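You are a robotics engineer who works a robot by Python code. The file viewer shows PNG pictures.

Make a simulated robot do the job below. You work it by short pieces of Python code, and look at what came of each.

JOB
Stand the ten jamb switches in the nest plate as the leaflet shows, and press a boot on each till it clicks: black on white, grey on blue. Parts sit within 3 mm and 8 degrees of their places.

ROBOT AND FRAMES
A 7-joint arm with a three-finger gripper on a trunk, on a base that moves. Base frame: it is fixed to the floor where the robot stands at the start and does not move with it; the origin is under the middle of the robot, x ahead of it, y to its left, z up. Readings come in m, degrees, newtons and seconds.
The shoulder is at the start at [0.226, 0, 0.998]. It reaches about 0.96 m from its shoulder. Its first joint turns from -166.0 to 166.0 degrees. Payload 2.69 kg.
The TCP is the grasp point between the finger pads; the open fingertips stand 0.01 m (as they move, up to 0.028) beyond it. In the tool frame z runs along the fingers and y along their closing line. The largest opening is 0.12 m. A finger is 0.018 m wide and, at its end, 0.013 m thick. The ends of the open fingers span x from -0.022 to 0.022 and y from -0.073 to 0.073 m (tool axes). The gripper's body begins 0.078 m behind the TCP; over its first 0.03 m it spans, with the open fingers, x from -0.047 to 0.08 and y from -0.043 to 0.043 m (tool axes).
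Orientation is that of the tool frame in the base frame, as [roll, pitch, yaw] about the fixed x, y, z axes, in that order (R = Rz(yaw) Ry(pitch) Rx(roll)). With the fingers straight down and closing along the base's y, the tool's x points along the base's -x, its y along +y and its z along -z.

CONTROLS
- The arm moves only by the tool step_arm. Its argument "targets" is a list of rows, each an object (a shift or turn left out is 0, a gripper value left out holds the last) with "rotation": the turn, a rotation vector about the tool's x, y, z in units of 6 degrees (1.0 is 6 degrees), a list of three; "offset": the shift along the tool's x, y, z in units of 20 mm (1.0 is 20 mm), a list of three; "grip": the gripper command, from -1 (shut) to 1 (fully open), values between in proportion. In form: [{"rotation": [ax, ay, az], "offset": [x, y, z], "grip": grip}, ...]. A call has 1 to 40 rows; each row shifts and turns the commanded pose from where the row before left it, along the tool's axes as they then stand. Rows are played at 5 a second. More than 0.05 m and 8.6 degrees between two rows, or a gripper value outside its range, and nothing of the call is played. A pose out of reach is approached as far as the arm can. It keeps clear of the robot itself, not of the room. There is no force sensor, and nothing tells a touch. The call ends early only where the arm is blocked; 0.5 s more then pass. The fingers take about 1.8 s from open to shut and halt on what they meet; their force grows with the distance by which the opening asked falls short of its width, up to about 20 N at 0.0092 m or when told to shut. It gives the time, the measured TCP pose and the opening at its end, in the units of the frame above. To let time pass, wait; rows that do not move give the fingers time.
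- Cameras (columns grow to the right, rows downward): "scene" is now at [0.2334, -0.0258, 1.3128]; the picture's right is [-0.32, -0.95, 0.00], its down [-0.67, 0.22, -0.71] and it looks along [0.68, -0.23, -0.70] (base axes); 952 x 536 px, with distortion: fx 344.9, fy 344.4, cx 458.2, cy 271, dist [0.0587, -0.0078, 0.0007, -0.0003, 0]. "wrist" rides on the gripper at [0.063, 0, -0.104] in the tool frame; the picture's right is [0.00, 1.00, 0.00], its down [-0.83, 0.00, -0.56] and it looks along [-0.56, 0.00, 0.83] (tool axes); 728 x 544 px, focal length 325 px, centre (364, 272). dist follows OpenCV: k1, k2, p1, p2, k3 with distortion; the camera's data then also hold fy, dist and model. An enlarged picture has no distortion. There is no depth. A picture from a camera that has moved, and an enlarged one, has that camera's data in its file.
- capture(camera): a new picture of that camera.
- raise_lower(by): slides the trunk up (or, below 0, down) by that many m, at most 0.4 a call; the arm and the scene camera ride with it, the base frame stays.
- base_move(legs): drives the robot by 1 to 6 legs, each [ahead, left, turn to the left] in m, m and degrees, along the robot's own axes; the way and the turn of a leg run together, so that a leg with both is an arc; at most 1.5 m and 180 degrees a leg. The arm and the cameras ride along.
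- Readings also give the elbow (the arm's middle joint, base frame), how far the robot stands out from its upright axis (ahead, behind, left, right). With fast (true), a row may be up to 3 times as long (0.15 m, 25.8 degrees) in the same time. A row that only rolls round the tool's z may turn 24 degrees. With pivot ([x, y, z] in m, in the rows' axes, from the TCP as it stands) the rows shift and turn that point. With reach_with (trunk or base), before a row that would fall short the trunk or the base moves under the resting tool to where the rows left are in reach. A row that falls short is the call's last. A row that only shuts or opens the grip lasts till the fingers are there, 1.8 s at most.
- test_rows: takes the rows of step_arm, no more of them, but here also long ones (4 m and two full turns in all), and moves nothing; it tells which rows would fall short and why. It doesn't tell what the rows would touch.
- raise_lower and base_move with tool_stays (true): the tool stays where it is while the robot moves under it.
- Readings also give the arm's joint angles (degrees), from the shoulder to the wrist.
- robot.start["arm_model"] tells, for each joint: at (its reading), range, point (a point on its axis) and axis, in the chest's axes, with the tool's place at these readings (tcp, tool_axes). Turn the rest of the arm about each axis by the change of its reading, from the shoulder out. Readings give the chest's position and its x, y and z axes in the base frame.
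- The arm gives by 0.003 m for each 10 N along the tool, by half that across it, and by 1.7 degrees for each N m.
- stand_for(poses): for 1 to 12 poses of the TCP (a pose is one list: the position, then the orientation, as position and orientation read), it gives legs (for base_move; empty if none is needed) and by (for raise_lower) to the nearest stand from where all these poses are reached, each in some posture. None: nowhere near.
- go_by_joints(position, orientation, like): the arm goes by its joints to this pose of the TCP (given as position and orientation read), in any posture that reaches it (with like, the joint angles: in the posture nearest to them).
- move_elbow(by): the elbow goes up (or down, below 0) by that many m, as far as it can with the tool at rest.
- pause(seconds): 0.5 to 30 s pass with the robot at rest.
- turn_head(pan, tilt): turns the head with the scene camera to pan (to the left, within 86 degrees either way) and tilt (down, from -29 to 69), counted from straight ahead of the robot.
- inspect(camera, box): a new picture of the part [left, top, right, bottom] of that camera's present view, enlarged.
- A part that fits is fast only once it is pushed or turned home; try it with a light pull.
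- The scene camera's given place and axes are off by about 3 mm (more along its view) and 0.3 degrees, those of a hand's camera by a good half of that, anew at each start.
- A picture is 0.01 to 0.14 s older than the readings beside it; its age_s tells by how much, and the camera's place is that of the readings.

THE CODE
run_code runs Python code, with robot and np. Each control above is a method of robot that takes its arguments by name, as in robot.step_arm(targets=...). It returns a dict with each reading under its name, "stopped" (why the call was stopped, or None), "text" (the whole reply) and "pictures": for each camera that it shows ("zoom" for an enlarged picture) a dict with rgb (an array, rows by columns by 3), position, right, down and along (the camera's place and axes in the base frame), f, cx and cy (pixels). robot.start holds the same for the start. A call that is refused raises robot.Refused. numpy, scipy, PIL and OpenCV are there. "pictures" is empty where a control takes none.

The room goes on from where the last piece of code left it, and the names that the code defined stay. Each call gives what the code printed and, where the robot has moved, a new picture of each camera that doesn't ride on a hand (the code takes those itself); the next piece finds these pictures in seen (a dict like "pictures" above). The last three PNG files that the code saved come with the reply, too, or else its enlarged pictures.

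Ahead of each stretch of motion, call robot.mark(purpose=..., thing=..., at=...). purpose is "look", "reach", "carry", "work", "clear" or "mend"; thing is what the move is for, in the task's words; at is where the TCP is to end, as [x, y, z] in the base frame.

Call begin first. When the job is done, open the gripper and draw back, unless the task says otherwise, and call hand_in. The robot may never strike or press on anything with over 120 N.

Request:
begin()

```text
The code runs in /workdir/runs/start0.
clock: 0.0
position: [0.4557, 0.1992, 1.1208]
orientation: [180.0, 0.1, -179.9]
width: 0.1201
joint angles: [26.8, 117.9, -47.0, 110.2, -45.0, 113.8, -75.5]
elbow: [0.5121, -0.1177, 1.1877]
trunk travel left (down, up): [-0.575, 0.038]
robot x, y, heading: [0.0016, -0.0037, -0.0]
stands out: [0.585, 0.306, 0.306, 0.306]
chest position: [0.1258, -0.0002, 0.9987]
chest axes: [[1.0, 0.0, 0.0], [0.0, 1.0, 0.0], [0.0, 0.0, 1.0]]
head pan, tilt: [-18.5, 44.5]
at 0 s; pictures: scene
```

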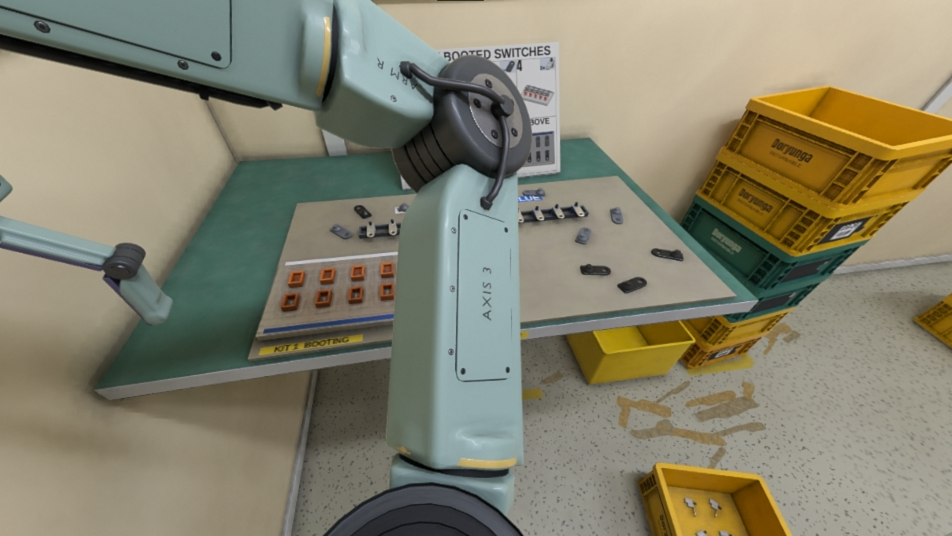

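```python
import json
from PIL import Image
s=robot.start
print({k:v for k,v in s.items() if k not in('pictures',)})
r=robot.capture(camera='wrist')
p=r['pictures']['wrist']
print({k:v for k,v in p.items() if k!='rgb'})
Image.fromarray(p['rgb']).save('w.png')
print({k:v for k,v in s['pictures']['scene'].items() if k!='rgb'})
r=robot.inspect(camera='scene',box=[230,170,450,370])
Image.fromarray(r['pictures']['zoom']['rgb']).save('z1.png')
print({k:v for k,v in r['pictures']['zoom'].items() if k!='rgb'}, r['pictures']['zoom']['rgb'].shape)
r=robot.inspect(camera='scene',box=[500,160,720,320])
Image.fromarray(r['pictures']['zoom']['rgb']).save('z2.png')
```

```text
{'stopped': None, 'text': 'clock: 0.0\nposition: [0.4557, 0.1992, 1.1208]\norientation: [180.0, 0.1, -179.9]\nwidth: 0.1201\njoint angles: [26.8, 117.9, -47.0, 110.2, -45.0, 113.8, -75.5]\nelbow: [0.5121, -0.1177, 1.1877]\ntrunk travel left (down, up): [-0.575, 0.038]\nrobot x, y, heading: [0.0016, -0.0037, -0.0]\nstands out: [0.585, 0.306, 0.306, 0.306]\nchest position: [0.1258, -0.0002, 0.9987]\nchest axes: [[1.0, 0.0, 0.0], [0.0, 1.0, 0.0], [0.0, 0.0, 1.0]]\nhead pan, tilt: [-18.5, 44.5]', 'clock': 0.0, 'position': [0.4557, 0.1992, 1.1208], 'orientation': [180.0, 0.1, -179.9], 'width': 0.1201, 'joint angles': [26.8, 117.9, -47.0, 110.2, -45.0, 113.8, -75.5], 'elbow': [0.5121, -0.1177, 1.1877], 'trunk travel left (down, up)': [-0.575, 0.038], 'robot x, y, heading': [0.0016, -0.0037, -0.0], 'stands out': [0.585, 0.306, 0.306, 0.306], 'chest position': [0.1258, -0.0002, 0.9987], 'chest axes': [[1.0, 0.0, 0.0], [0.0, 1.0, 0.0], [0.0, 0.0, 1.0]], 'head pan, tilt': [-18.5, 44.5], 'arm_model': {'at': [26.83, 117.88, -46.97, 110.16, -45.02, 113.76, -75.5], 'range': [[-164.0, 164.0], [-66.0, 124.0], [-147.0, 147.0], [2.0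, 147.0], [-164.0, 164.0], [-115.0, 115.0], [-172.0, 172.0]], 'point': [[0.1, 0.0, 0.1], [0.1, 0.0, 0.0], [0.1852, -0.0431, 0.0505], [0.3856, -0.1155, 0.1896], [0.3858, -0.0171, 0.2591], [0.3297, 0.1996, 0.3582], [0.3297, 0.1997, 0.2882]], 'axis': [[0.0, 0.0, -1.0], [-0.4513, -0.8924, 0.0], [0.7888, -0.3989, 0.4676], [-0.6129, -0.4546, 0.6462], [-0.2294, 0.885, 0.4051], [-0.9681, -0.2506, -0.0007], [0.0001, 0.0025, -1.0]], 'slides': [False, False, False, False, False, False, False], 'tcp': [0.3297, 0.2002, 0.1228], 'tool_axes': [[-1.0, -0.0003, -0.0001], [-0.0003, 1.0, 0.0025], [0.0001, 0.0025, -1.0]]}}
{'position': array([0.3932, 0.2   , 1.2236]), 'right': array([-0.0043,  1.    ,  0.0033]), 'down': array([0.8313, 0.0018, 0.5559]), 'along': array([ 0.5559,  0.0051, -0.8313]), 'f': 325.4, 'cx': 364.0, 'cy': 272.0, 'age_s': 0.095}
{'position': array([ 0.2334, -0.0258,  1.3128]), 'right': array([-0.3169, -0.9484,  0.    ]), 'down': array([-0.665 ,  0.2222, -0.7131]), 'along': array([ 0.6763, -0.226 , -0.7011]), 'f': 344.9, 'cx': 458.2, 'cy': 271.0, 'fy': 344.4, 'dist': array([ 0.0587, -0.0078,  0.0007, -0.0003,  0.    ]), 'model': 'radial', 'age_s': 0.085}
{'position': array([ 0.2334, -0.0258,  1.3128]), 'right': array([-0.3169, -0.9484,  0.    ]), 'down': array([-0.665 ,  0.2222, -0.7131]), 'along': array([ 0.6763, -0.226 , -0.7011]), 'f': 928.7, 'cx': 787.0, 'cy': 271.0, 'age_s': 0.085} (537, 952, 3)
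at 0 s; pictures: w.png, z1.png, z2.png
```

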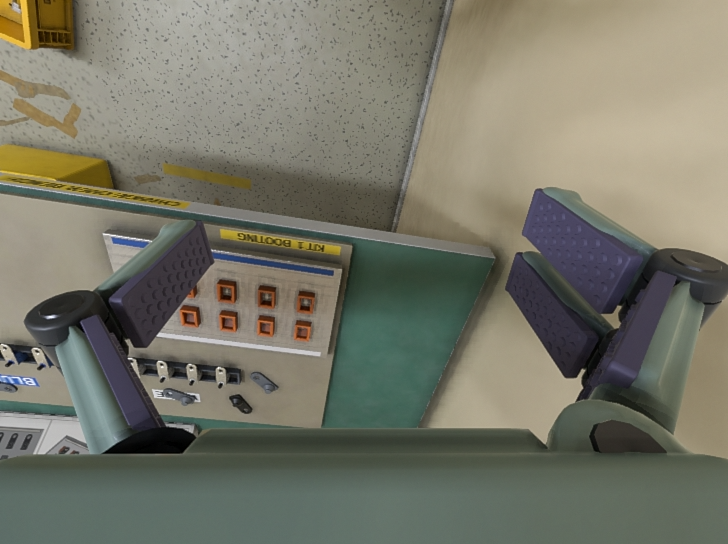

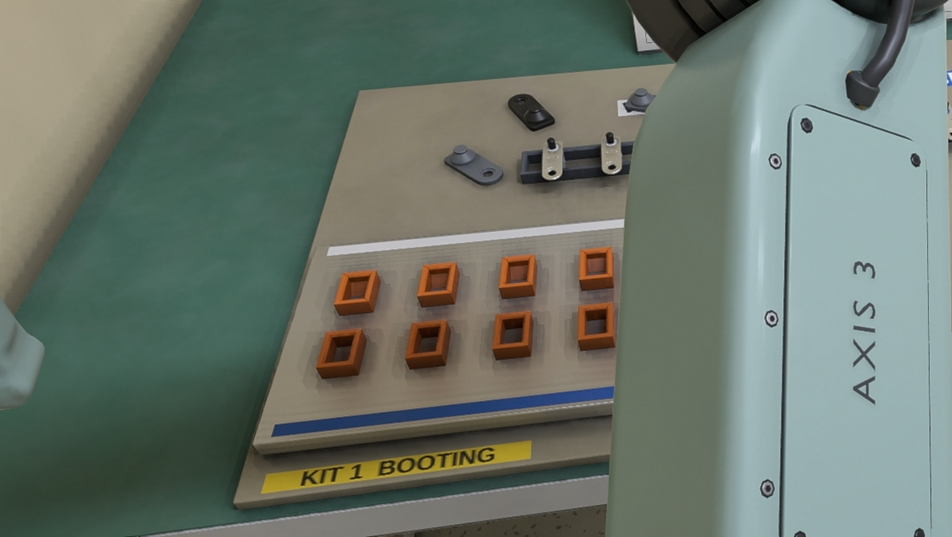

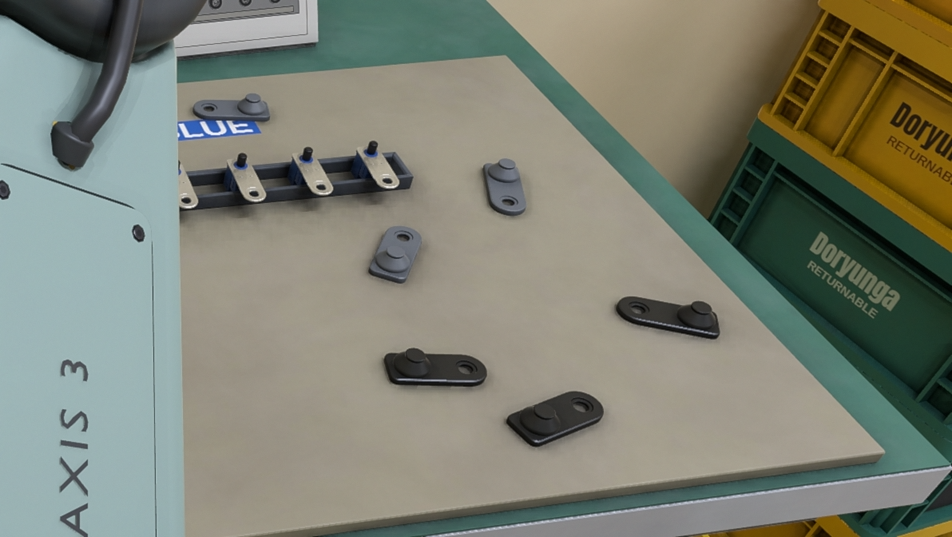

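```python
r=robot.inspect(camera='scene',box=[420,30,600,190])
Image.fromarray(r['pictures']['zoom']['rgb']).save('z1.png')
r=robot.inspect(camera='wrist',box=[0,330,200,470])
Image.fromarray(r['pictures']['zoom']['rgb'][::-1,::-1]).save('z2.png')
r=robot.inspect(camera='wrist',box=[100,220,360,430])
Image.fromarray(r['pictures']['zoom']['rgb'][::-1,::-1]).save('z3.png')
```

```text
at 0 s; pictures: z1.png, z2.png, z3.png
```

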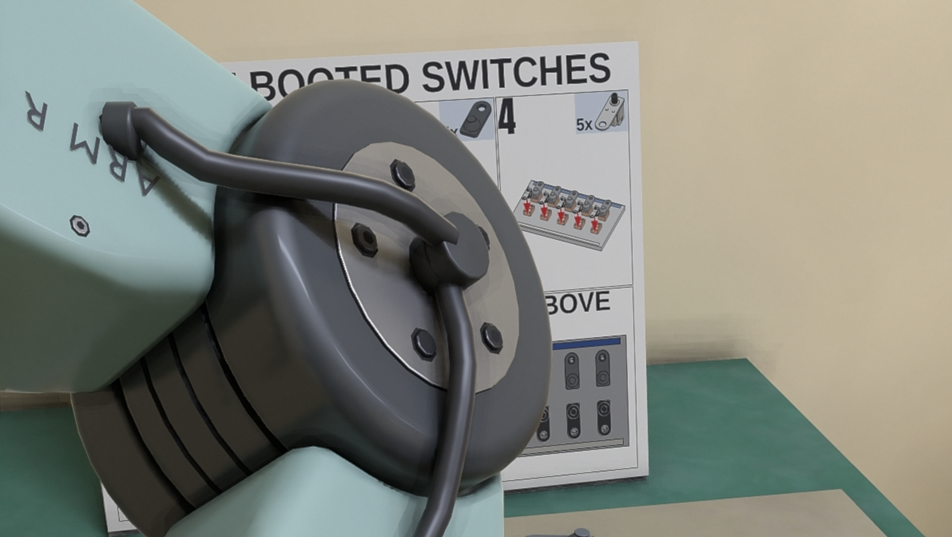

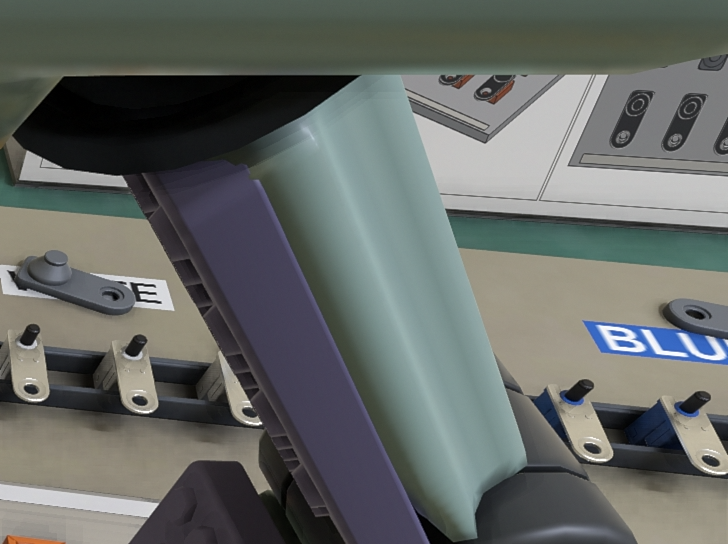

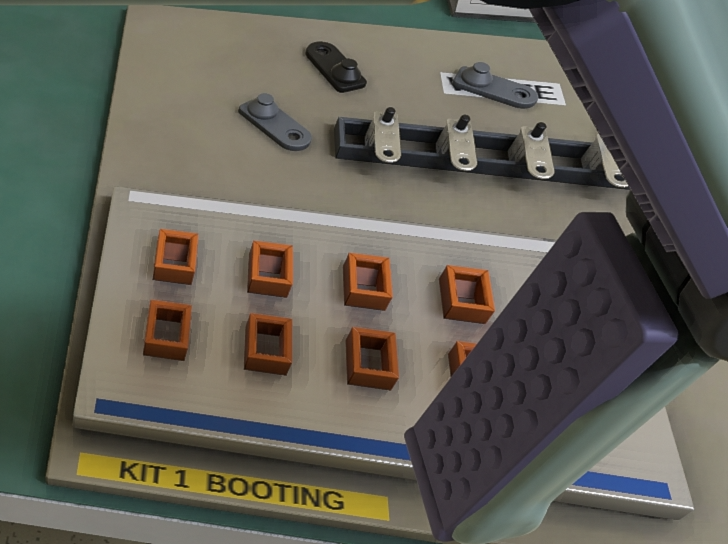

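```python
import cv2
from scipy.spatial.transform import Rotation as Rot
np.set_printoptions(precision=4,suppress=True,linewidth=160)
def ray(p,u,v):
    if 'dist' in p and p.get('dist') is not None:
        K=np.array([[p['f'],0,p['cx']],[0,p.get('fy',p['f']),p['cy']],[0,0,1]])
        x,y=cv2.undistortPoints(np.array([[[u,v]]],float),K,np.array(p['dist']))[0,0]
    else:
        x=(u-p['cx'])/p['f']; y=(v-p['cy'])/p['f']
    d=x*np.array(p['right'])+y*np.array(p['down'])+np.array(p['along'])
    return np.array(p['position'],float),d/np.linalg.norm(d)
def onz(p,u,v,z):
    o,d=ray(p,u,v); return o+d*(z-o[2])/d[2]
def tri(*obs):
    A=np.zeros((3,3));b=np.zeros(3);rs=[]
    for p,u,v in obs:
        o,d=ray(p,u,v);M=np.eye(3)-np.outer(d,d);A+=M;b+=M@o;rs.append((o,M))
    x=np.linalg.solve(A,b)
    return x,[float(np.linalg.norm(M@(x-o))) for o,M in rs]
def proj(p,X):
    X=np.atleast_2d(X)-np.array(p['position'])
    x=X@np.array(p['right']);y=X@np.array(p['down']);z=X@np.array(p['along'])
    x=x/z;y=y/z
    if 'dist' in p and p.get('dist') is not None:
        k1,k2,p1,p2,k3=p['dist'];r2=x*x+y*y;k=1+k1*r2+k2*r2*r2+k3*r2**3
        x,y=x*k+2*p1*x*y+p2*(r2+2*x*x),y*k+p1*(r2+2*y*y)+2*p2*x*y
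    return np.stack([p['f']*x+p['cx'],p.get('fy',p['f'])*y+p['cy']],1)
def zoom(cam,box,name=None):
    z=robot.inspect(camera=cam,box=[int(round(b)) for b in box])['pictures']['zoom']
    if name: Image.fromarray(z['rgb']).save(name)
    return z
def cap(cam,name=None):
    z=robot.capture(camera=cam)['pictures'][cam]
    if name: Image.fromarray(z['rgb']).save(name)
    return z
S0=zoom('scene',[230,170,450,370]); W0=zoom('wrist',[100,220,360,430])
print(W0['rgb'].shape)
def fl(u,v): return (727-u,543-v)
for a,b in [((358,286),(176,248)),((342,347),(168,321)),((597,262),(466,287)),((360,91),(129,5)),((234,505),(47,480)),((552,142),(391,112)),((610,135),(464,119))]:
    print(tri((S0,*a),(W0,*fl(*b))))
```

```text
(544, 728, 3)
(array([0.744 , 0.1095, 0.8659]), [0.000942261828643195, 0.0009422618286432657])
(array([0.6894, 0.1193, 0.8659]), [0.0005444718460311532, 0.000544471846031106])
(array([ 0.7105, -0.0476,  0.8704]), [0.0004635369505889007, 0.0004635369505889618])
(array([1.0313, 0.1141, 0.8429]), [0.0020608021085934927, 0.002060802108593657])
(array([0.6054, 0.1857, 0.8414]), [0.0010751522473928781, 0.001075152247392766])
(array([ 0.8532, -0.0382,  0.8759]), [0.0022185699114175943, 0.0022185699114175067])
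(array([ 0.8463, -0.083 ,  0.8765]), [0.0017140000174717504, 0.0017140000174717153])
at 0 s; pictures: 008_zoom.png, 009_zoom.png
```

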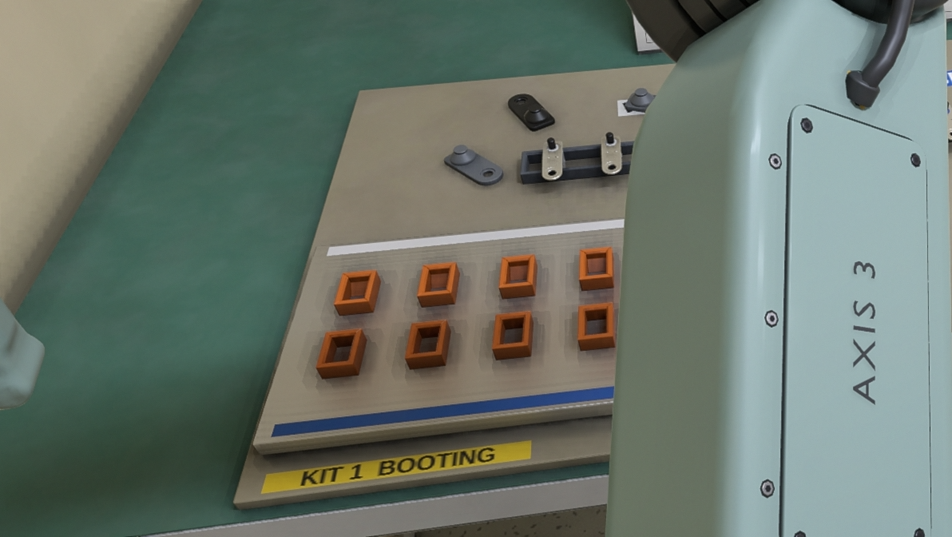

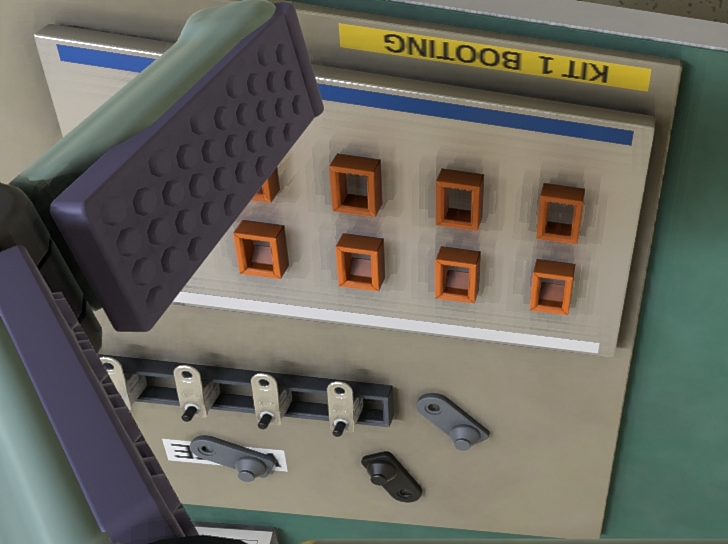

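```python
AM=robot.start['arm_model']
q0=np.array(AM['at']);PT=np.array(AM['point']);AX=np.array(AM['axis']);AX/=np.linalg.norm(AX,axis=1)[:,None]
RG=np.array(AM['range'])
T0=np.eye(4);T0[:3,:3]=np.array(AM['tool_axes']).T;T0[:3,3]=AM['tcp']
def fk(q,allp=False):
    T=np.eye(4);pts=[]
    for i in range(7):
        pts.append((T@np.r_[PT[i],1])[:3])
        R=Rot.from_rotvec(AX[i]*np.radians(q[i]-q0[i])).as_matrix()
        M=np.eye(4);M[:3,:3]=R;M[:3,3]=PT[i]-R@PT[i];T=T@M
    T=T@T0
    return (T,np.array(pts)) if allp else T
print(np.linalg.norm(PT[3]-PT[1]),np.linalg.norm(PT[5]-PT[3]))
print(fk(np.zeros(7),True))
sc=robot.start['pictures']['scene']
Z2=zoom('scene',[500,160,720,320])
for n,uv in dict(g1=(232,110),g2=(504,188),g3=(396,253),k1=(668,317),k2=(436,370),k3=(555,418),matfr=(507,57),matnr=(884,453),tabnr=(950,468)).items(): print(n,onz(Z2,*uv,0.845))
for uv in [(241,158),(308,152),(373,146)]: print(onz(Z2,*uv,0.876))
for n,uv in dict(g=(474,165),k=(531,112),g2=(640,100)).items(): print(n,onz(S0,*uv,0.845))
for uv in [(560,175),(402,190),(98,392),(756,301),(590,139),(240,162)]: print(uv,onz(sc,*uv,0.835))
for uv in [(660,465),(760,478),(590,383),(680,365)]: print(uv,onz(sc,*uv,0.0),onz(sc,*uv,0.15))
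```

```text
0.36173992038479796 0.3617164358997252
(array([[-1.    , -0.0002, -0.0001,  0.1001],
       [-0.0002,  1.    ,  0.    ,  0.0001],
       [ 0.0001,  0.    , -1.    , -0.9554],
       [ 0.    ,  0.    ,  0.    ,  1.    ]]), array([[ 0.1   ,  0.    ,  0.1   ],
       [ 0.1   ,  0.    ,  0.    ],
       [ 0.1   , -0.    , -0.108 ],
       [ 0.1353,  0.    , -0.36  ],
       [ 0.1   , -0.    , -0.4752],
       [ 0.1001,  0.    , -0.72  ],
       [ 0.1001,  0.    , -0.79  ]]))
g1 [ 0.8887 -0.4446  0.845 ]
g2 [ 0.7407 -0.5753  0.845 ]
g3 [ 0.7027 -0.4654  0.845 ]
k1 [ 0.5974 -0.5866  0.845 ]
k2 [ 0.6025 -0.4272  0.845 ]
k3 [ 0.5491 -0.4674  0.845 ]
matfr [ 0.8895 -0.6877  0.845 ]
matnr [ 0.4717 -0.618   0.845 ]
tabnr [ 0.4524 -0.6422  0.845 ]
[ 0.7906 -0.3952  0.876 ]
[ 0.7828 -0.4407  0.876 ]
[ 0.7753 -0.4855  0.876 ]
g [0.8818 0.0257 0.845 ]
k [ 0.9424 -0.0279  0.845 ]
g2 [ 0.9303 -0.1217  0.845 ]
(560, 175) [ 0.9609 -0.5614  0.835 ]
(402, 190) [ 1.0237 -0.1369  0.835 ]
(98, 392) [0.6251 0.3745 0.835 ]
(756, 301) [ 0.4575 -0.6523  0.835 ]
(590, 139) [ 1.1277 -0.7639  0.835 ]
(240, 162) [1.3034 0.2623 0.835 ]
(660, 465) [ 0.3958 -0.7995  0.    ] [ 0.3772 -0.7111  0.15  ]
(760, 478) [ 0.2726 -1.0783  0.    ] [ 0.2681 -0.9581  0.15  ]
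(590, 383) [ 0.7188 -0.7491  0.    ] [ 0.6633 -0.6665  0.15  ]
(680, 365) [ 0.6767 -1.1486  0.    ] [ 0.6261 -1.0203  0.15  ]
at 0 s; pictures: 010_zoom.png
```

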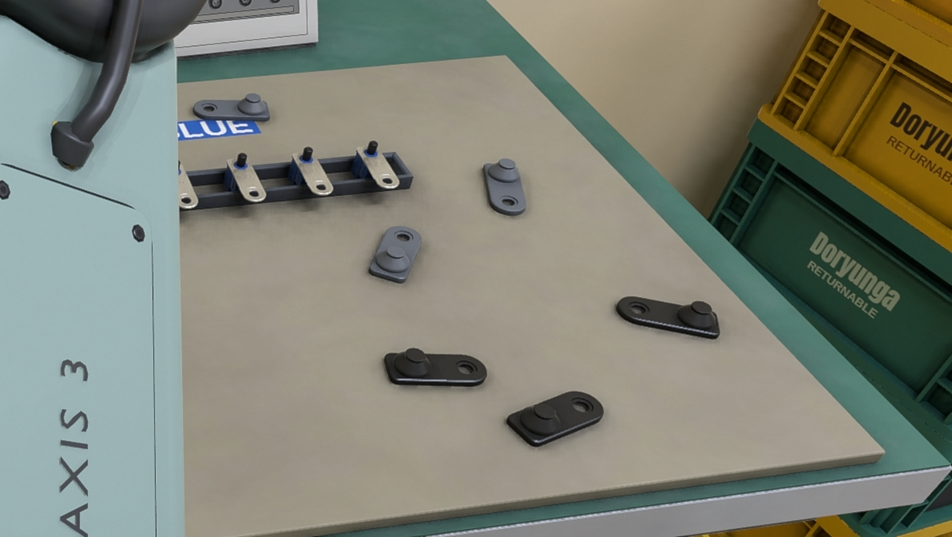

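```python
P=[(0.689,0.119),(0.744,0.11),(0.65,-0.095),(0.889,-0.445),(0.741,-0.575),(0.597,-0.587),(0.549,-0.467),(0.882,0.026),(0.942,-0.028),(0.93,-0.122),(0.775,-0.486),(0.853,-0.038)]
print(robot.stand_for(poses=[[x,y,0.87,180,0,170.5] for x,y in P])['text'])
for bx,by in [(0.08,-0.2),(0.1,-0.17),(0.12,-0.18)]:
    h=np.radians(-9.5);sh=np.array([bx+0.2245*np.cos(h),by+0.2245*np.sin(h)])
    print(bx,by,np.round([np.linalg.norm(np.array(p)-sh) for p in P],2))
r=robot.inspect(camera='scene',box=[280,330,760,536]);Image.fromarray(r['pictures']['zoom']['rgb']).save('z1.png')
```

```text
legs: [[0.15, -0.15, 0.0]]
by: 0.0
0.08 -0.2 [0.53 0.56 0.38 0.62 0.55 0.46 0.34 0.64 0.67 0.64 0.54 0.59]
0.1 -0.17 [0.49 0.53 0.35 0.62 0.56 0.47 0.35 0.61 0.65 0.61 0.53 0.56]
0.12 -0.18 [0.48 0.52 0.33 0.59 0.54 0.45 0.32 0.59 0.63 0.6  0.51 0.54]
at 0 s; pictures: scene, z1.png
```

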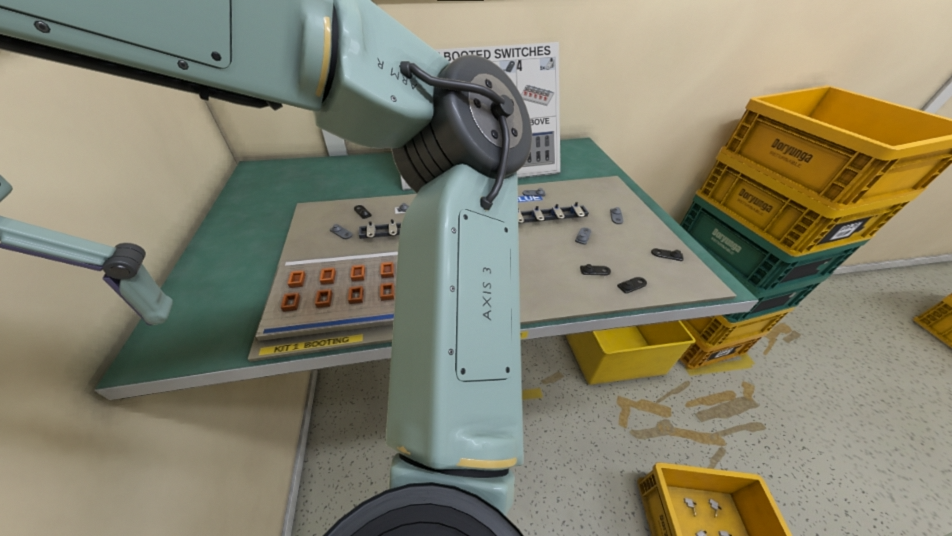

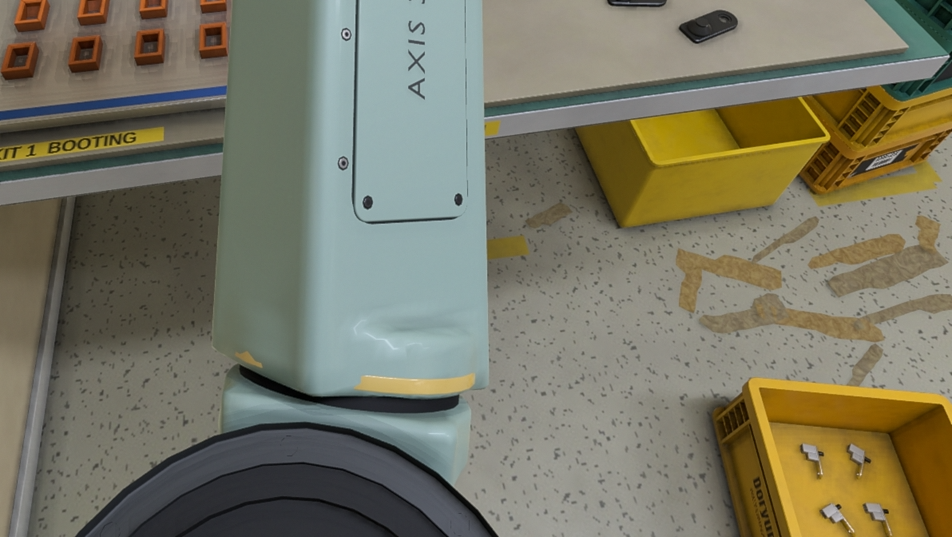

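```python
robot.mark(purpose='reach',thing='working stand for the jamb switches and nest plate',at=[0.456,0.199,1.121])
r=robot.base_move(legs=[[0.10,-0.19,-9.5]],tool_stays=True)
print(r['text'])
```

```text
clock: 5.0
position: [0.4569, 0.1992, 1.1208]
orientation: [179.9, 0.2, 179.8]
width: 0.1201
joint angles: [-28.3, 123.8, -68.8, 84.1, -56.2, 110.8, -64.1]
elbow: [0.5714, -0.1116, 1.2086]
trunk travel left (down, up): [-0.576, 0.037]
robot x, y, heading: [0.09, -0.1968, -9.6]
stands out: [0.543, 0.306, 0.537, 0.306]
chest position: [0.2085, -0.2175, 0.9992]
chest axes: [[0.9861, -0.1661, 0.0], [0.1661, 0.9861, 0.0003], [0.0, -0.0003, 1.0]]
head pan, tilt: [-18.5, 44.5]
at 5 s; pictures: scene
```

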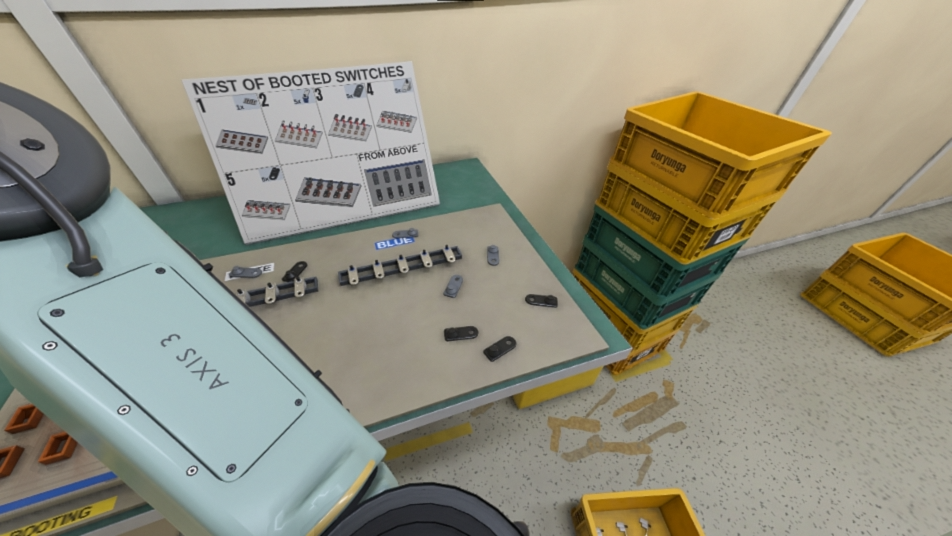

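```python
SC1=seen['scene']
a=zoom('scene',[175,55,450,250],'z1.png')
a=zoom('scene',[285,135,445,225],'z2.png')
a=zoom('scene',[250,75,420,165],'z3.png')
```

```text
at 5 s; pictures: z1.png, z2.png, z3.png
```

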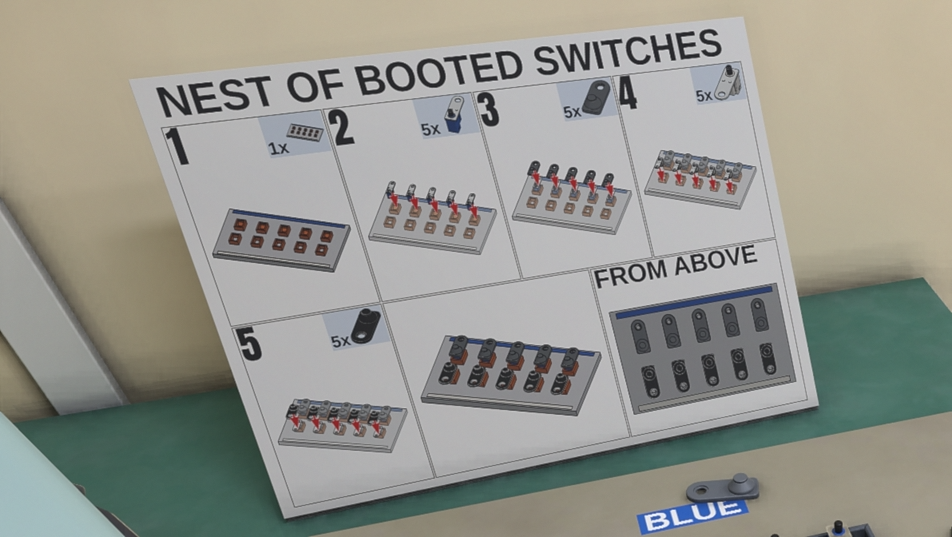

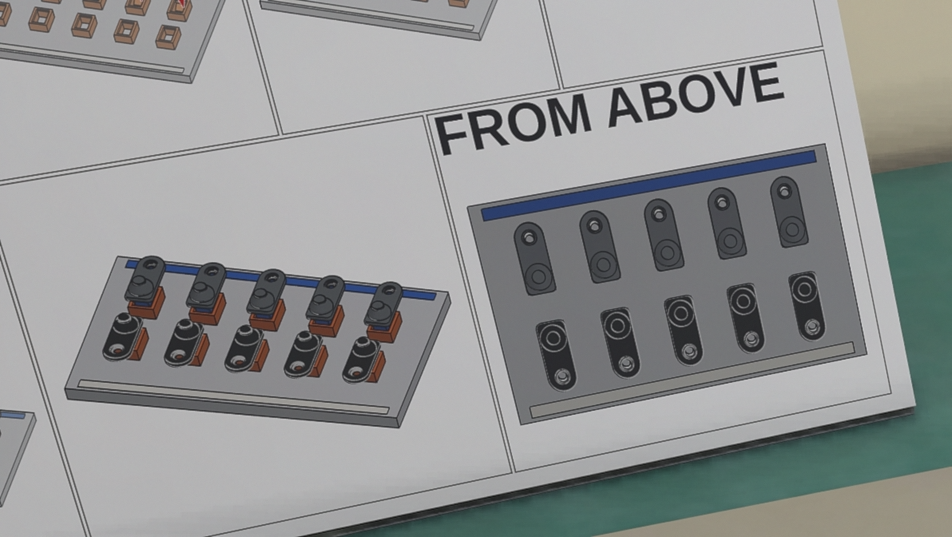

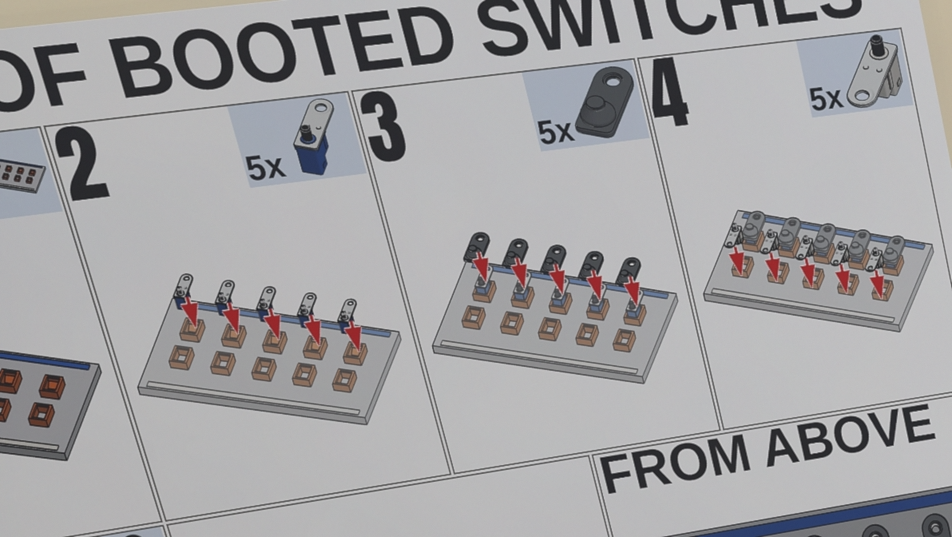

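```python
B1=zoom('scene',[325,220,485,310],'z1.png')
B2=zoom('scene',[215,240,375,330],'z2.png')
B3=zoom('scene',[420,270,580,370],'z3.png')
print({k:v for k,v in B1.items() if k!='rgb'})
```

```text
{'position': array([ 0.3101, -0.2618,  1.3134]), 'right': array([-0.47  , -0.8826, -0.0003]), 'down': array([-0.6188,  0.3298, -0.713 ]), 'along': array([ 0.6294, -0.335 , -0.7012]), 'f': 2056.4, 'cx': 789.6, 'cy': 304.3, 'age_s': 0.08}
at 5 s; pictures: z1.png, z2.png, z3.png
```

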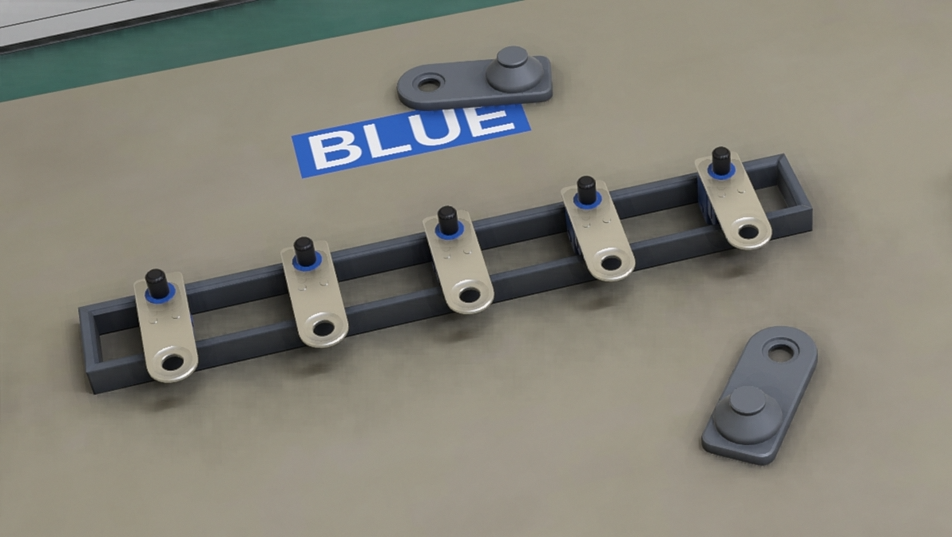

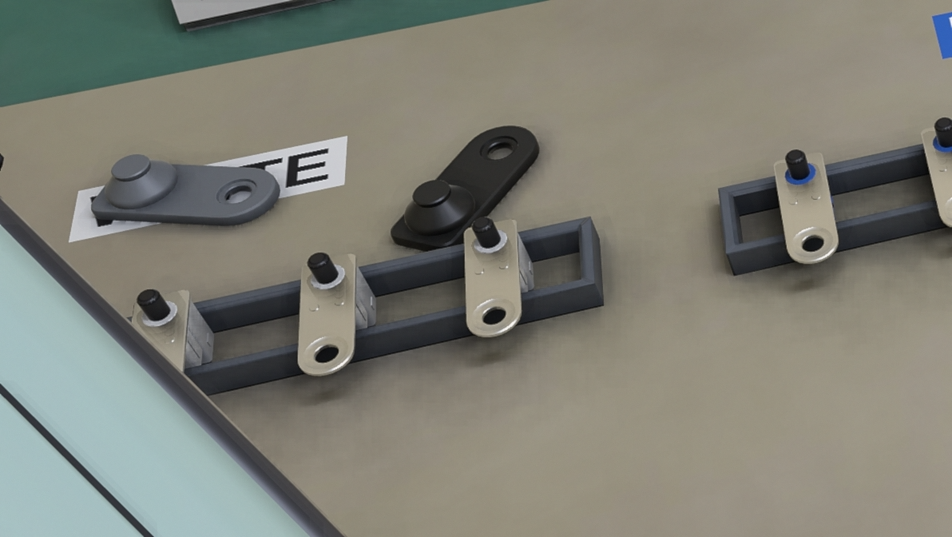

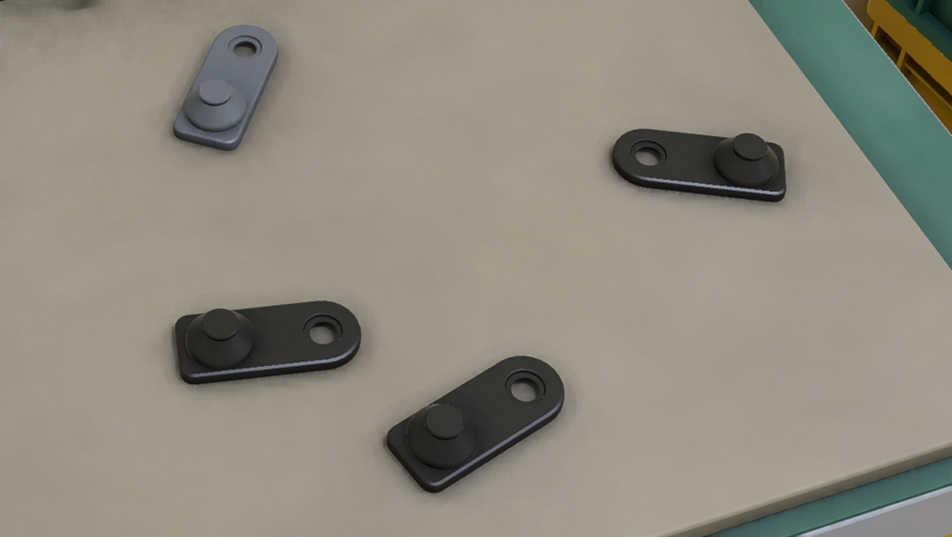

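```python
for a,b in [((241.5,156),(447,211)),((308,151),(586,181)),((373,145),(721,152))]: print('plunger',tri((Z2,*a),(B1,*b)))
for a,b in [((254,193),(469,295)),((320,187),(611,262)),((387,180),(748,232))]: print('hole',tri((Z2,*a),(B1,*b)))
for n,a,b in [('k2 dome',(413,354),(220,324)),('k2 hole',(466,367),(323,329)),('k3 dome',(544,410),(444,421)),('k3 hole',(580,405),(524,386)),('k1 dome',(701,306),(749,146)),('k1 hole',(639,308),(649,153)),('g3 dome',(395,252),(214,92)),('g3 hole',(403,236),(245,46))]: print(n,tri((Z2,*a),(B3,*b)))
print('g1',tri((Z2,253,97),(B1,512,55)))
print('rack corner top',tri((Z2,395,153),(B1,785,154)),'bottom',tri((Z2,411,188),(B1,812,231)))
for uv in [(155,274),(303,242),(447,211),(586,181),(721,152)]: print(onz(B1,*uv,0.877))
for uv in [(172,362),(323,328),(469,295),(611,262),(748,232)]: print(onz(B1,*uv,0.868))
```

```text
plunger (array([ 0.7875, -0.3934,  0.8797]), [0.00021312509629538447, 0.00021312509629522707])
plunger (array([ 0.7796, -0.438 ,  0.8796]), [0.00019371780449260718, 0.00019371780449254606])
plunger (array([ 0.7723, -0.4826,  0.8794]), [0.00015782015172039496, 0.0001578201517204714])
hole (array([ 0.7565, -0.3874,  0.8725]), [0.00047135513588926855, 0.0004713551358894054])
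hole (array([ 0.7514, -0.4329,  0.8703]), [0.00040289064037311563, 0.00040289064037320156])
hole (array([ 0.7418, -0.4762,  0.8724]), [0.0005713210282952817, 0.000571321028295093])
k2 dome (array([ 0.6002, -0.4046,  0.8656]), [0.0008630989484006894, 0.0008630989484006827])
k2 hole (array([ 0.5885, -0.4333,  0.8581]), [0.00034774073051368706, 0.0003477407305135694])
k3 dome (array([ 0.5397, -0.4439,  0.868 ]), [0.0004904405112618754, 0.0004904405112619428])
k3 hole (array([ 0.5443, -0.4751,  0.8571]), [0.00038064015546274534, 0.00038064015546270864])
k1 dome (array([ 0.5799, -0.583 ,  0.8688]), [0.0006037970614734441, 0.0006037970614736548])
k1 hole (array([ 0.5988, -0.5603,  0.8582]), [0.0002590462649406696, 0.00025904626494079714])
g3 dome (array([ 0.6818, -0.4451,  0.8665]), [0.0002580314818845471, 0.0002580314818845269])
g3 hole (array([ 0.7043, -0.4684,  0.8565]), [0.0002904341489472349, 0.0002904341489470992])
g1 (array([ 0.8693, -0.448 ,  0.8662]), [0.00033491856689901126, 0.00033491856689907225])
rack corner top (array([ 0.781 , -0.5106,  0.8613]), [0.0002012705275131502, 0.00020127052751328178]) bottom (array([ 0.7476, -0.5028,  0.8565]), [0.00031917407794149265, 0.00031917407794147535])
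[ 0.8052 -0.3044  0.877 ]
[ 0.7978 -0.3492  0.877 ]
[ 0.7902 -0.3942  0.877 ]
[ 0.7827 -0.439   0.877 ]
[ 0.7751 -0.4839  0.877 ]
[ 0.7753 -0.2993  0.868 ]
[ 0.7678 -0.344   0.868 ]
[ 0.7603 -0.3887  0.868 ]
[ 0.7532 -0.4338  0.868 ]
[ 0.7453 -0.4784  0.868 ]
at 5 s; pictures: none, as the robot has not moved
```

```python
def pose_of(r):
    T=np.eye(4);T[:3,:3]=Rot.from_euler('xyz',r['orientation'],degrees=True).as_matrix();T[:3,3]=r['position'];return T
def Rdown(yaw): return Rot.from_euler('xyz',[180,0,yaw],degrees=True).as_matrix()
def yaw_of(R): return np.degrees(np.arctan2(R[1,0],R[0,0]))
LAST=r; CMD=pose_of(r); YAW=179.8   # unwrapped yaw
def g_of(w): return float(np.clip(w/0.06-1,-1,1))
def rows_from(Ts,grips,T):
    rows=[]
    for Tn,g in zip(Ts,grips):
        off=T[:3,:3].T@(Tn[:3,3]-T[:3,3])/0.02
        rv=Rot.from_matrix(T[:3,:3].T@Tn[:3,:3]).as_rotvec(degrees=True)/6
        row={'offset':[float(x) for x in off],'rotation':[float(x) for x in rv]}
        if g is not None: row['grip']=g
        rows.append(row);T=Tn
    return rows
def plan(wps,step=0.04,rstep=8.2,w=None,w_from=0.0,tilt=None,ease=True):
    # wps: list of (x,y,z,yaw unwrapped); polyline sampled with eased ends
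    pts=[np.r_[CMD[:3,3],YAW]]+[np.array(p,float) for p in wps]
    steps=step if isinstance(step,(list,tuple)) else [step]*len(wps)
    L=[max(np.linalg.norm(b[:3]-a[:3])/s,abs(b[3]-a[3])/rstep,1e-6) for a,b,s in zip(pts,pts[1:],steps)]
    cum=np.r_[0,np.cumsum(L)];tot=cum[-1]
    n=max(1,int(np.ceil(tot-1e-6)))
    if ease and tot>2.5:
        n=int(np.ceil(tot+1.0));wt=np.ones(n);wt[0]=wt[-1]=0.5
    else: wt=np.ones(n)
    ss=np.cumsum(wt)/wt.sum()*tot
    E0=Rot.from_matrix(Rdown(YAW).T@CMD[:3,:3]).as_rotvec()
    E1=np.radians(TILT if tilt is None else tilt)
    Ts=[];gs=[]
    for i,s in enumerate(ss):
        p=np.array([np.interp(s,cum,[q[k] for q in pts]) for k in range(4)])
        f=s/tot;T=np.eye(4);T[:3,3]=p[:3];T[:3,:3]=Rdown(p[3])@Rot.from_rotvec(E0*(1-f)+E1*f).as_matrix();Ts.append(T)
        gs.append(g_of(w) if (w is not None and f>=w_from) else None)
    return Ts,gs,pts[-1][3]
TILT=np.zeros(3)
LOG=[]
def show(r):
    T=pose_of(r);e=T[:3,3]-CMD[:3,3];er=Rot.from_matrix(CMD[:3,:3].T@T[:3,:3]).as_rotvec(degrees=True)
    print('t',r['clock'],'pos',r['position'],'ori',r['orientation'],'w',r['width'],'| err mm',np.round(e*1e3,1),'deg',np.round(er,2),'| q',r['joint angles'],'stopped',r['stopped'])
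def go(wps,hold=0,quiet=False,**k):
    global CMD,YAW,LAST
    Ts,gs,y=plan(wps,**k)
    rows=rows_from(Ts,gs,CMD)+[{'offset':[0,0,0]}]*hold
    assert len(rows)<=40,len(rows)
    r=robot.step_arm(targets=rows);CMD=Ts[-1];YAW=y;LAST=r;LOG.append((CMD.copy(),r['position'],r['orientation'],r['width'],r['joint angles']))
    if not quiet: show(r)
    if r['stopped']: print(r['text']); raise RuntimeError('stopped')
    return r
def test(wps,**k):
    Ts,gs,y=plan(wps,**k);return robot.test_rows(targets=rows_from(Ts,gs,CMD))['text']
print(test([(0.60,0.05,1.01,170.5),(0.68,-0.10,0.98,170.5),(0.79,-0.30,0.94,170.5)]))
robot.mark(purpose='reach',thing='first blue jamb switch',at=[0.795,-0.302,0.89])
r=go([(0.62,0.04,1.0,170.5)])
print(r['text'])
V1=cap('wrist','w.png');print({k:v for k,v in V1.items() if k!='rgb'})
```

```text
every row is in reach
t 7.0 pos [0.6191, 0.0387, 1.0011] ori [179.9, 0.0, 170.6] w 0.1201 | err mm [-0.9 -1.3  1.1] deg [-0.1  0.  -0.1] | q [7.1, 107.0, -65.3, 108.5, -65.1, 106.6, -71.4] stopped None
clock: 7.0
position: [0.6191, 0.0387, 1.0011]
orientation: [179.9, 0.0, 170.6]
width: 0.1201
joint angles: [7.1, 107.0, -65.3, 108.5, -65.1, 106.6, -71.4]
elbow: [0.6428, -0.3004, 1.1154]
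joints allow a turn about the tool's z of: [250.0, -100.0]
trunk travel left (down, up): [-0.576, 0.037]
robot x, y, heading: [0.0901, -0.1968, -9.6]
stands out: [0.638, 0.306, 0.404, 0.306]
chest position: [0.2085, -0.2174, 0.9992]
chest axes: [[0.9861, -0.166, 0.0], [0.166, 0.9861, 0.0001], [0.0, -0.0001, 1.0]]
head pan, tilt: [-18.5, 44.5]
{'position': array([0.5575, 0.049 , 1.1023]), 'right': array([0.1595, 0.9872, 0.0007]), 'down': array([ 0.8192, -0.1328,  0.5579]), 'along': array([ 0.5509, -0.0885, -0.8299]), 'f': 325.4, 'cx': 364.0, 'cy': 272.0, 'age_s': 0.091}
at 7 s; pictures: scene, w.png
```

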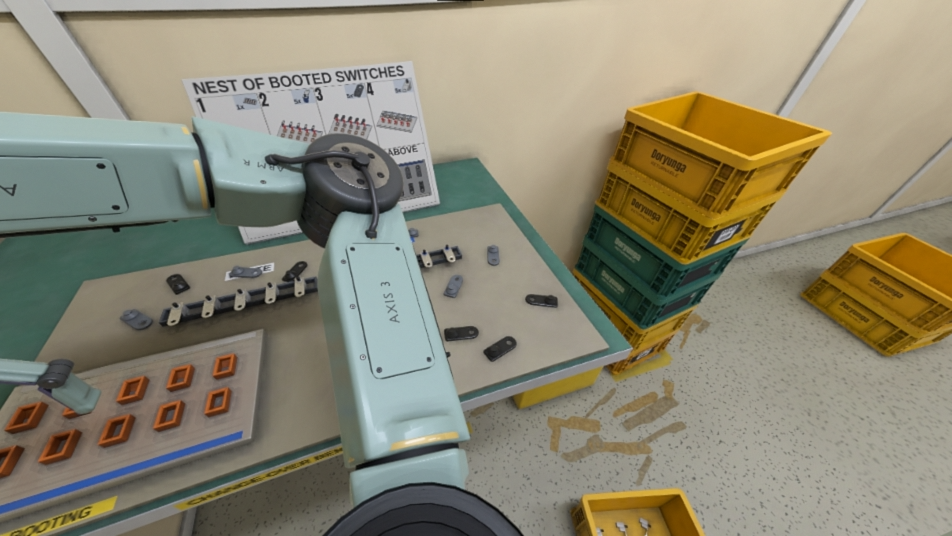

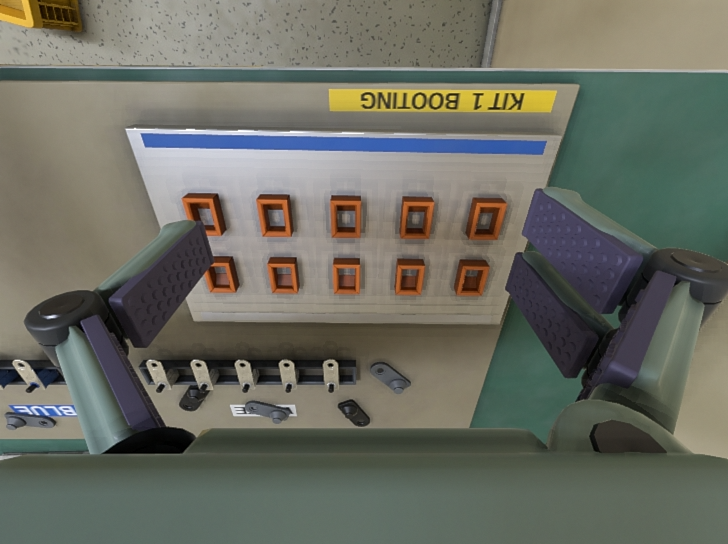

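```python
def zoomat(cam,X,half,name=None,base=None):
    p=base or cap(cam);uv=proj(p,X)[0];H,W=p['rgb'].shape[:2];hh=half*H/W
    u=np.clip(uv[0],half,W-half);v=np.clip(uv[1],hh,H-hh)
    return zoom(cam,[u-half,v-hh,u+half,v+hh],name)
V1a=zoom('wrist',[170,180,340,307],'z1.png')
V1b=zoom('wrist',[350,180,520,307],'z2.png')
V1c=zoom('wrist',[270,185,420,300])
V1d=zoom('wrist',[130,330,290,450]);V1e=zoom('wrist',[270,330,430,450])
SC2=seen['scene'];SC2n=zoom('scene',[90,340,250,450],'z3.png');SC2w=zoom('scene',[110,255,330,345])
V1T=pose_of(LAST)
```

```text
at 7 s; pictures: z1.png, z2.png, z3.png
```

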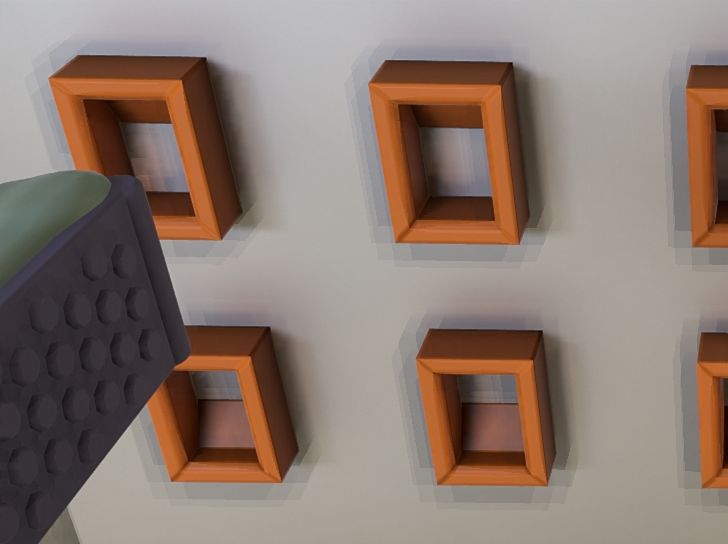

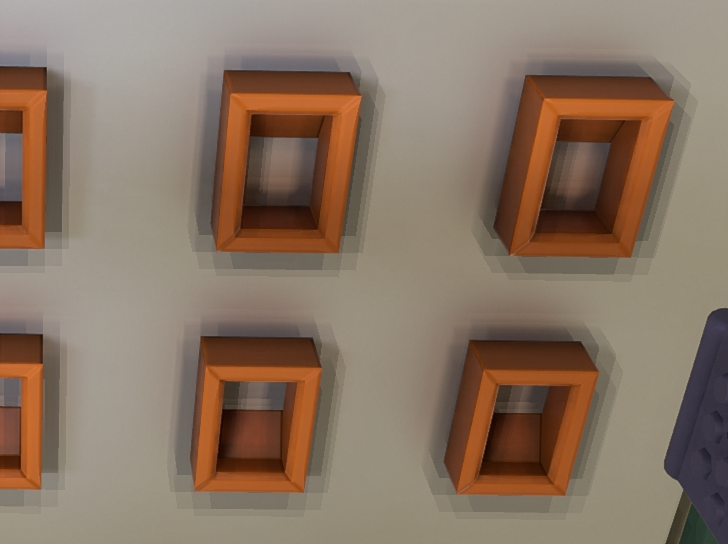

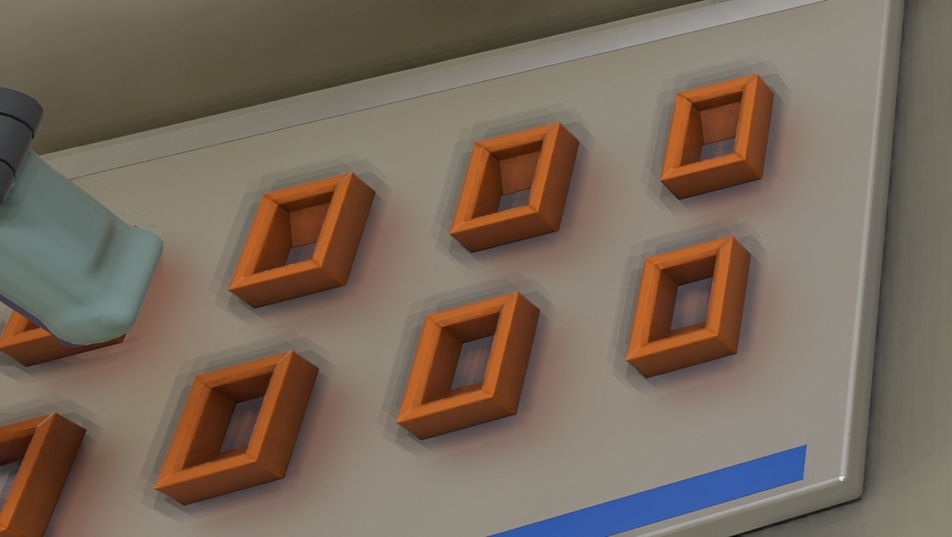

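```python
r=go([(0.685,-0.085,0.955,170.5)])
V2=cap('wrist','w.png');V2T=pose_of(r)
V2a=zoom('wrist',[300,110,540,290],'z1.png')
V2w=zoom('wrist',[200,310,360,430],'z2.png');V2x=zoom('wrist',[330,310,490,430])
```

```text
t 8.4 pos [0.6855, -0.0862, 0.9543] ori [179.8, 0.0, 170.7] w 0.1201 | err mm [ 0.5 -1.2 -0.7] deg [-0.2  0.  -0.2] | q [29.2, 104.4, -69.0, 114.7, -67.8, 102.1, -89.7] stopped None
at 8 s; pictures: scene, w.png, z1.png, z2.png
```

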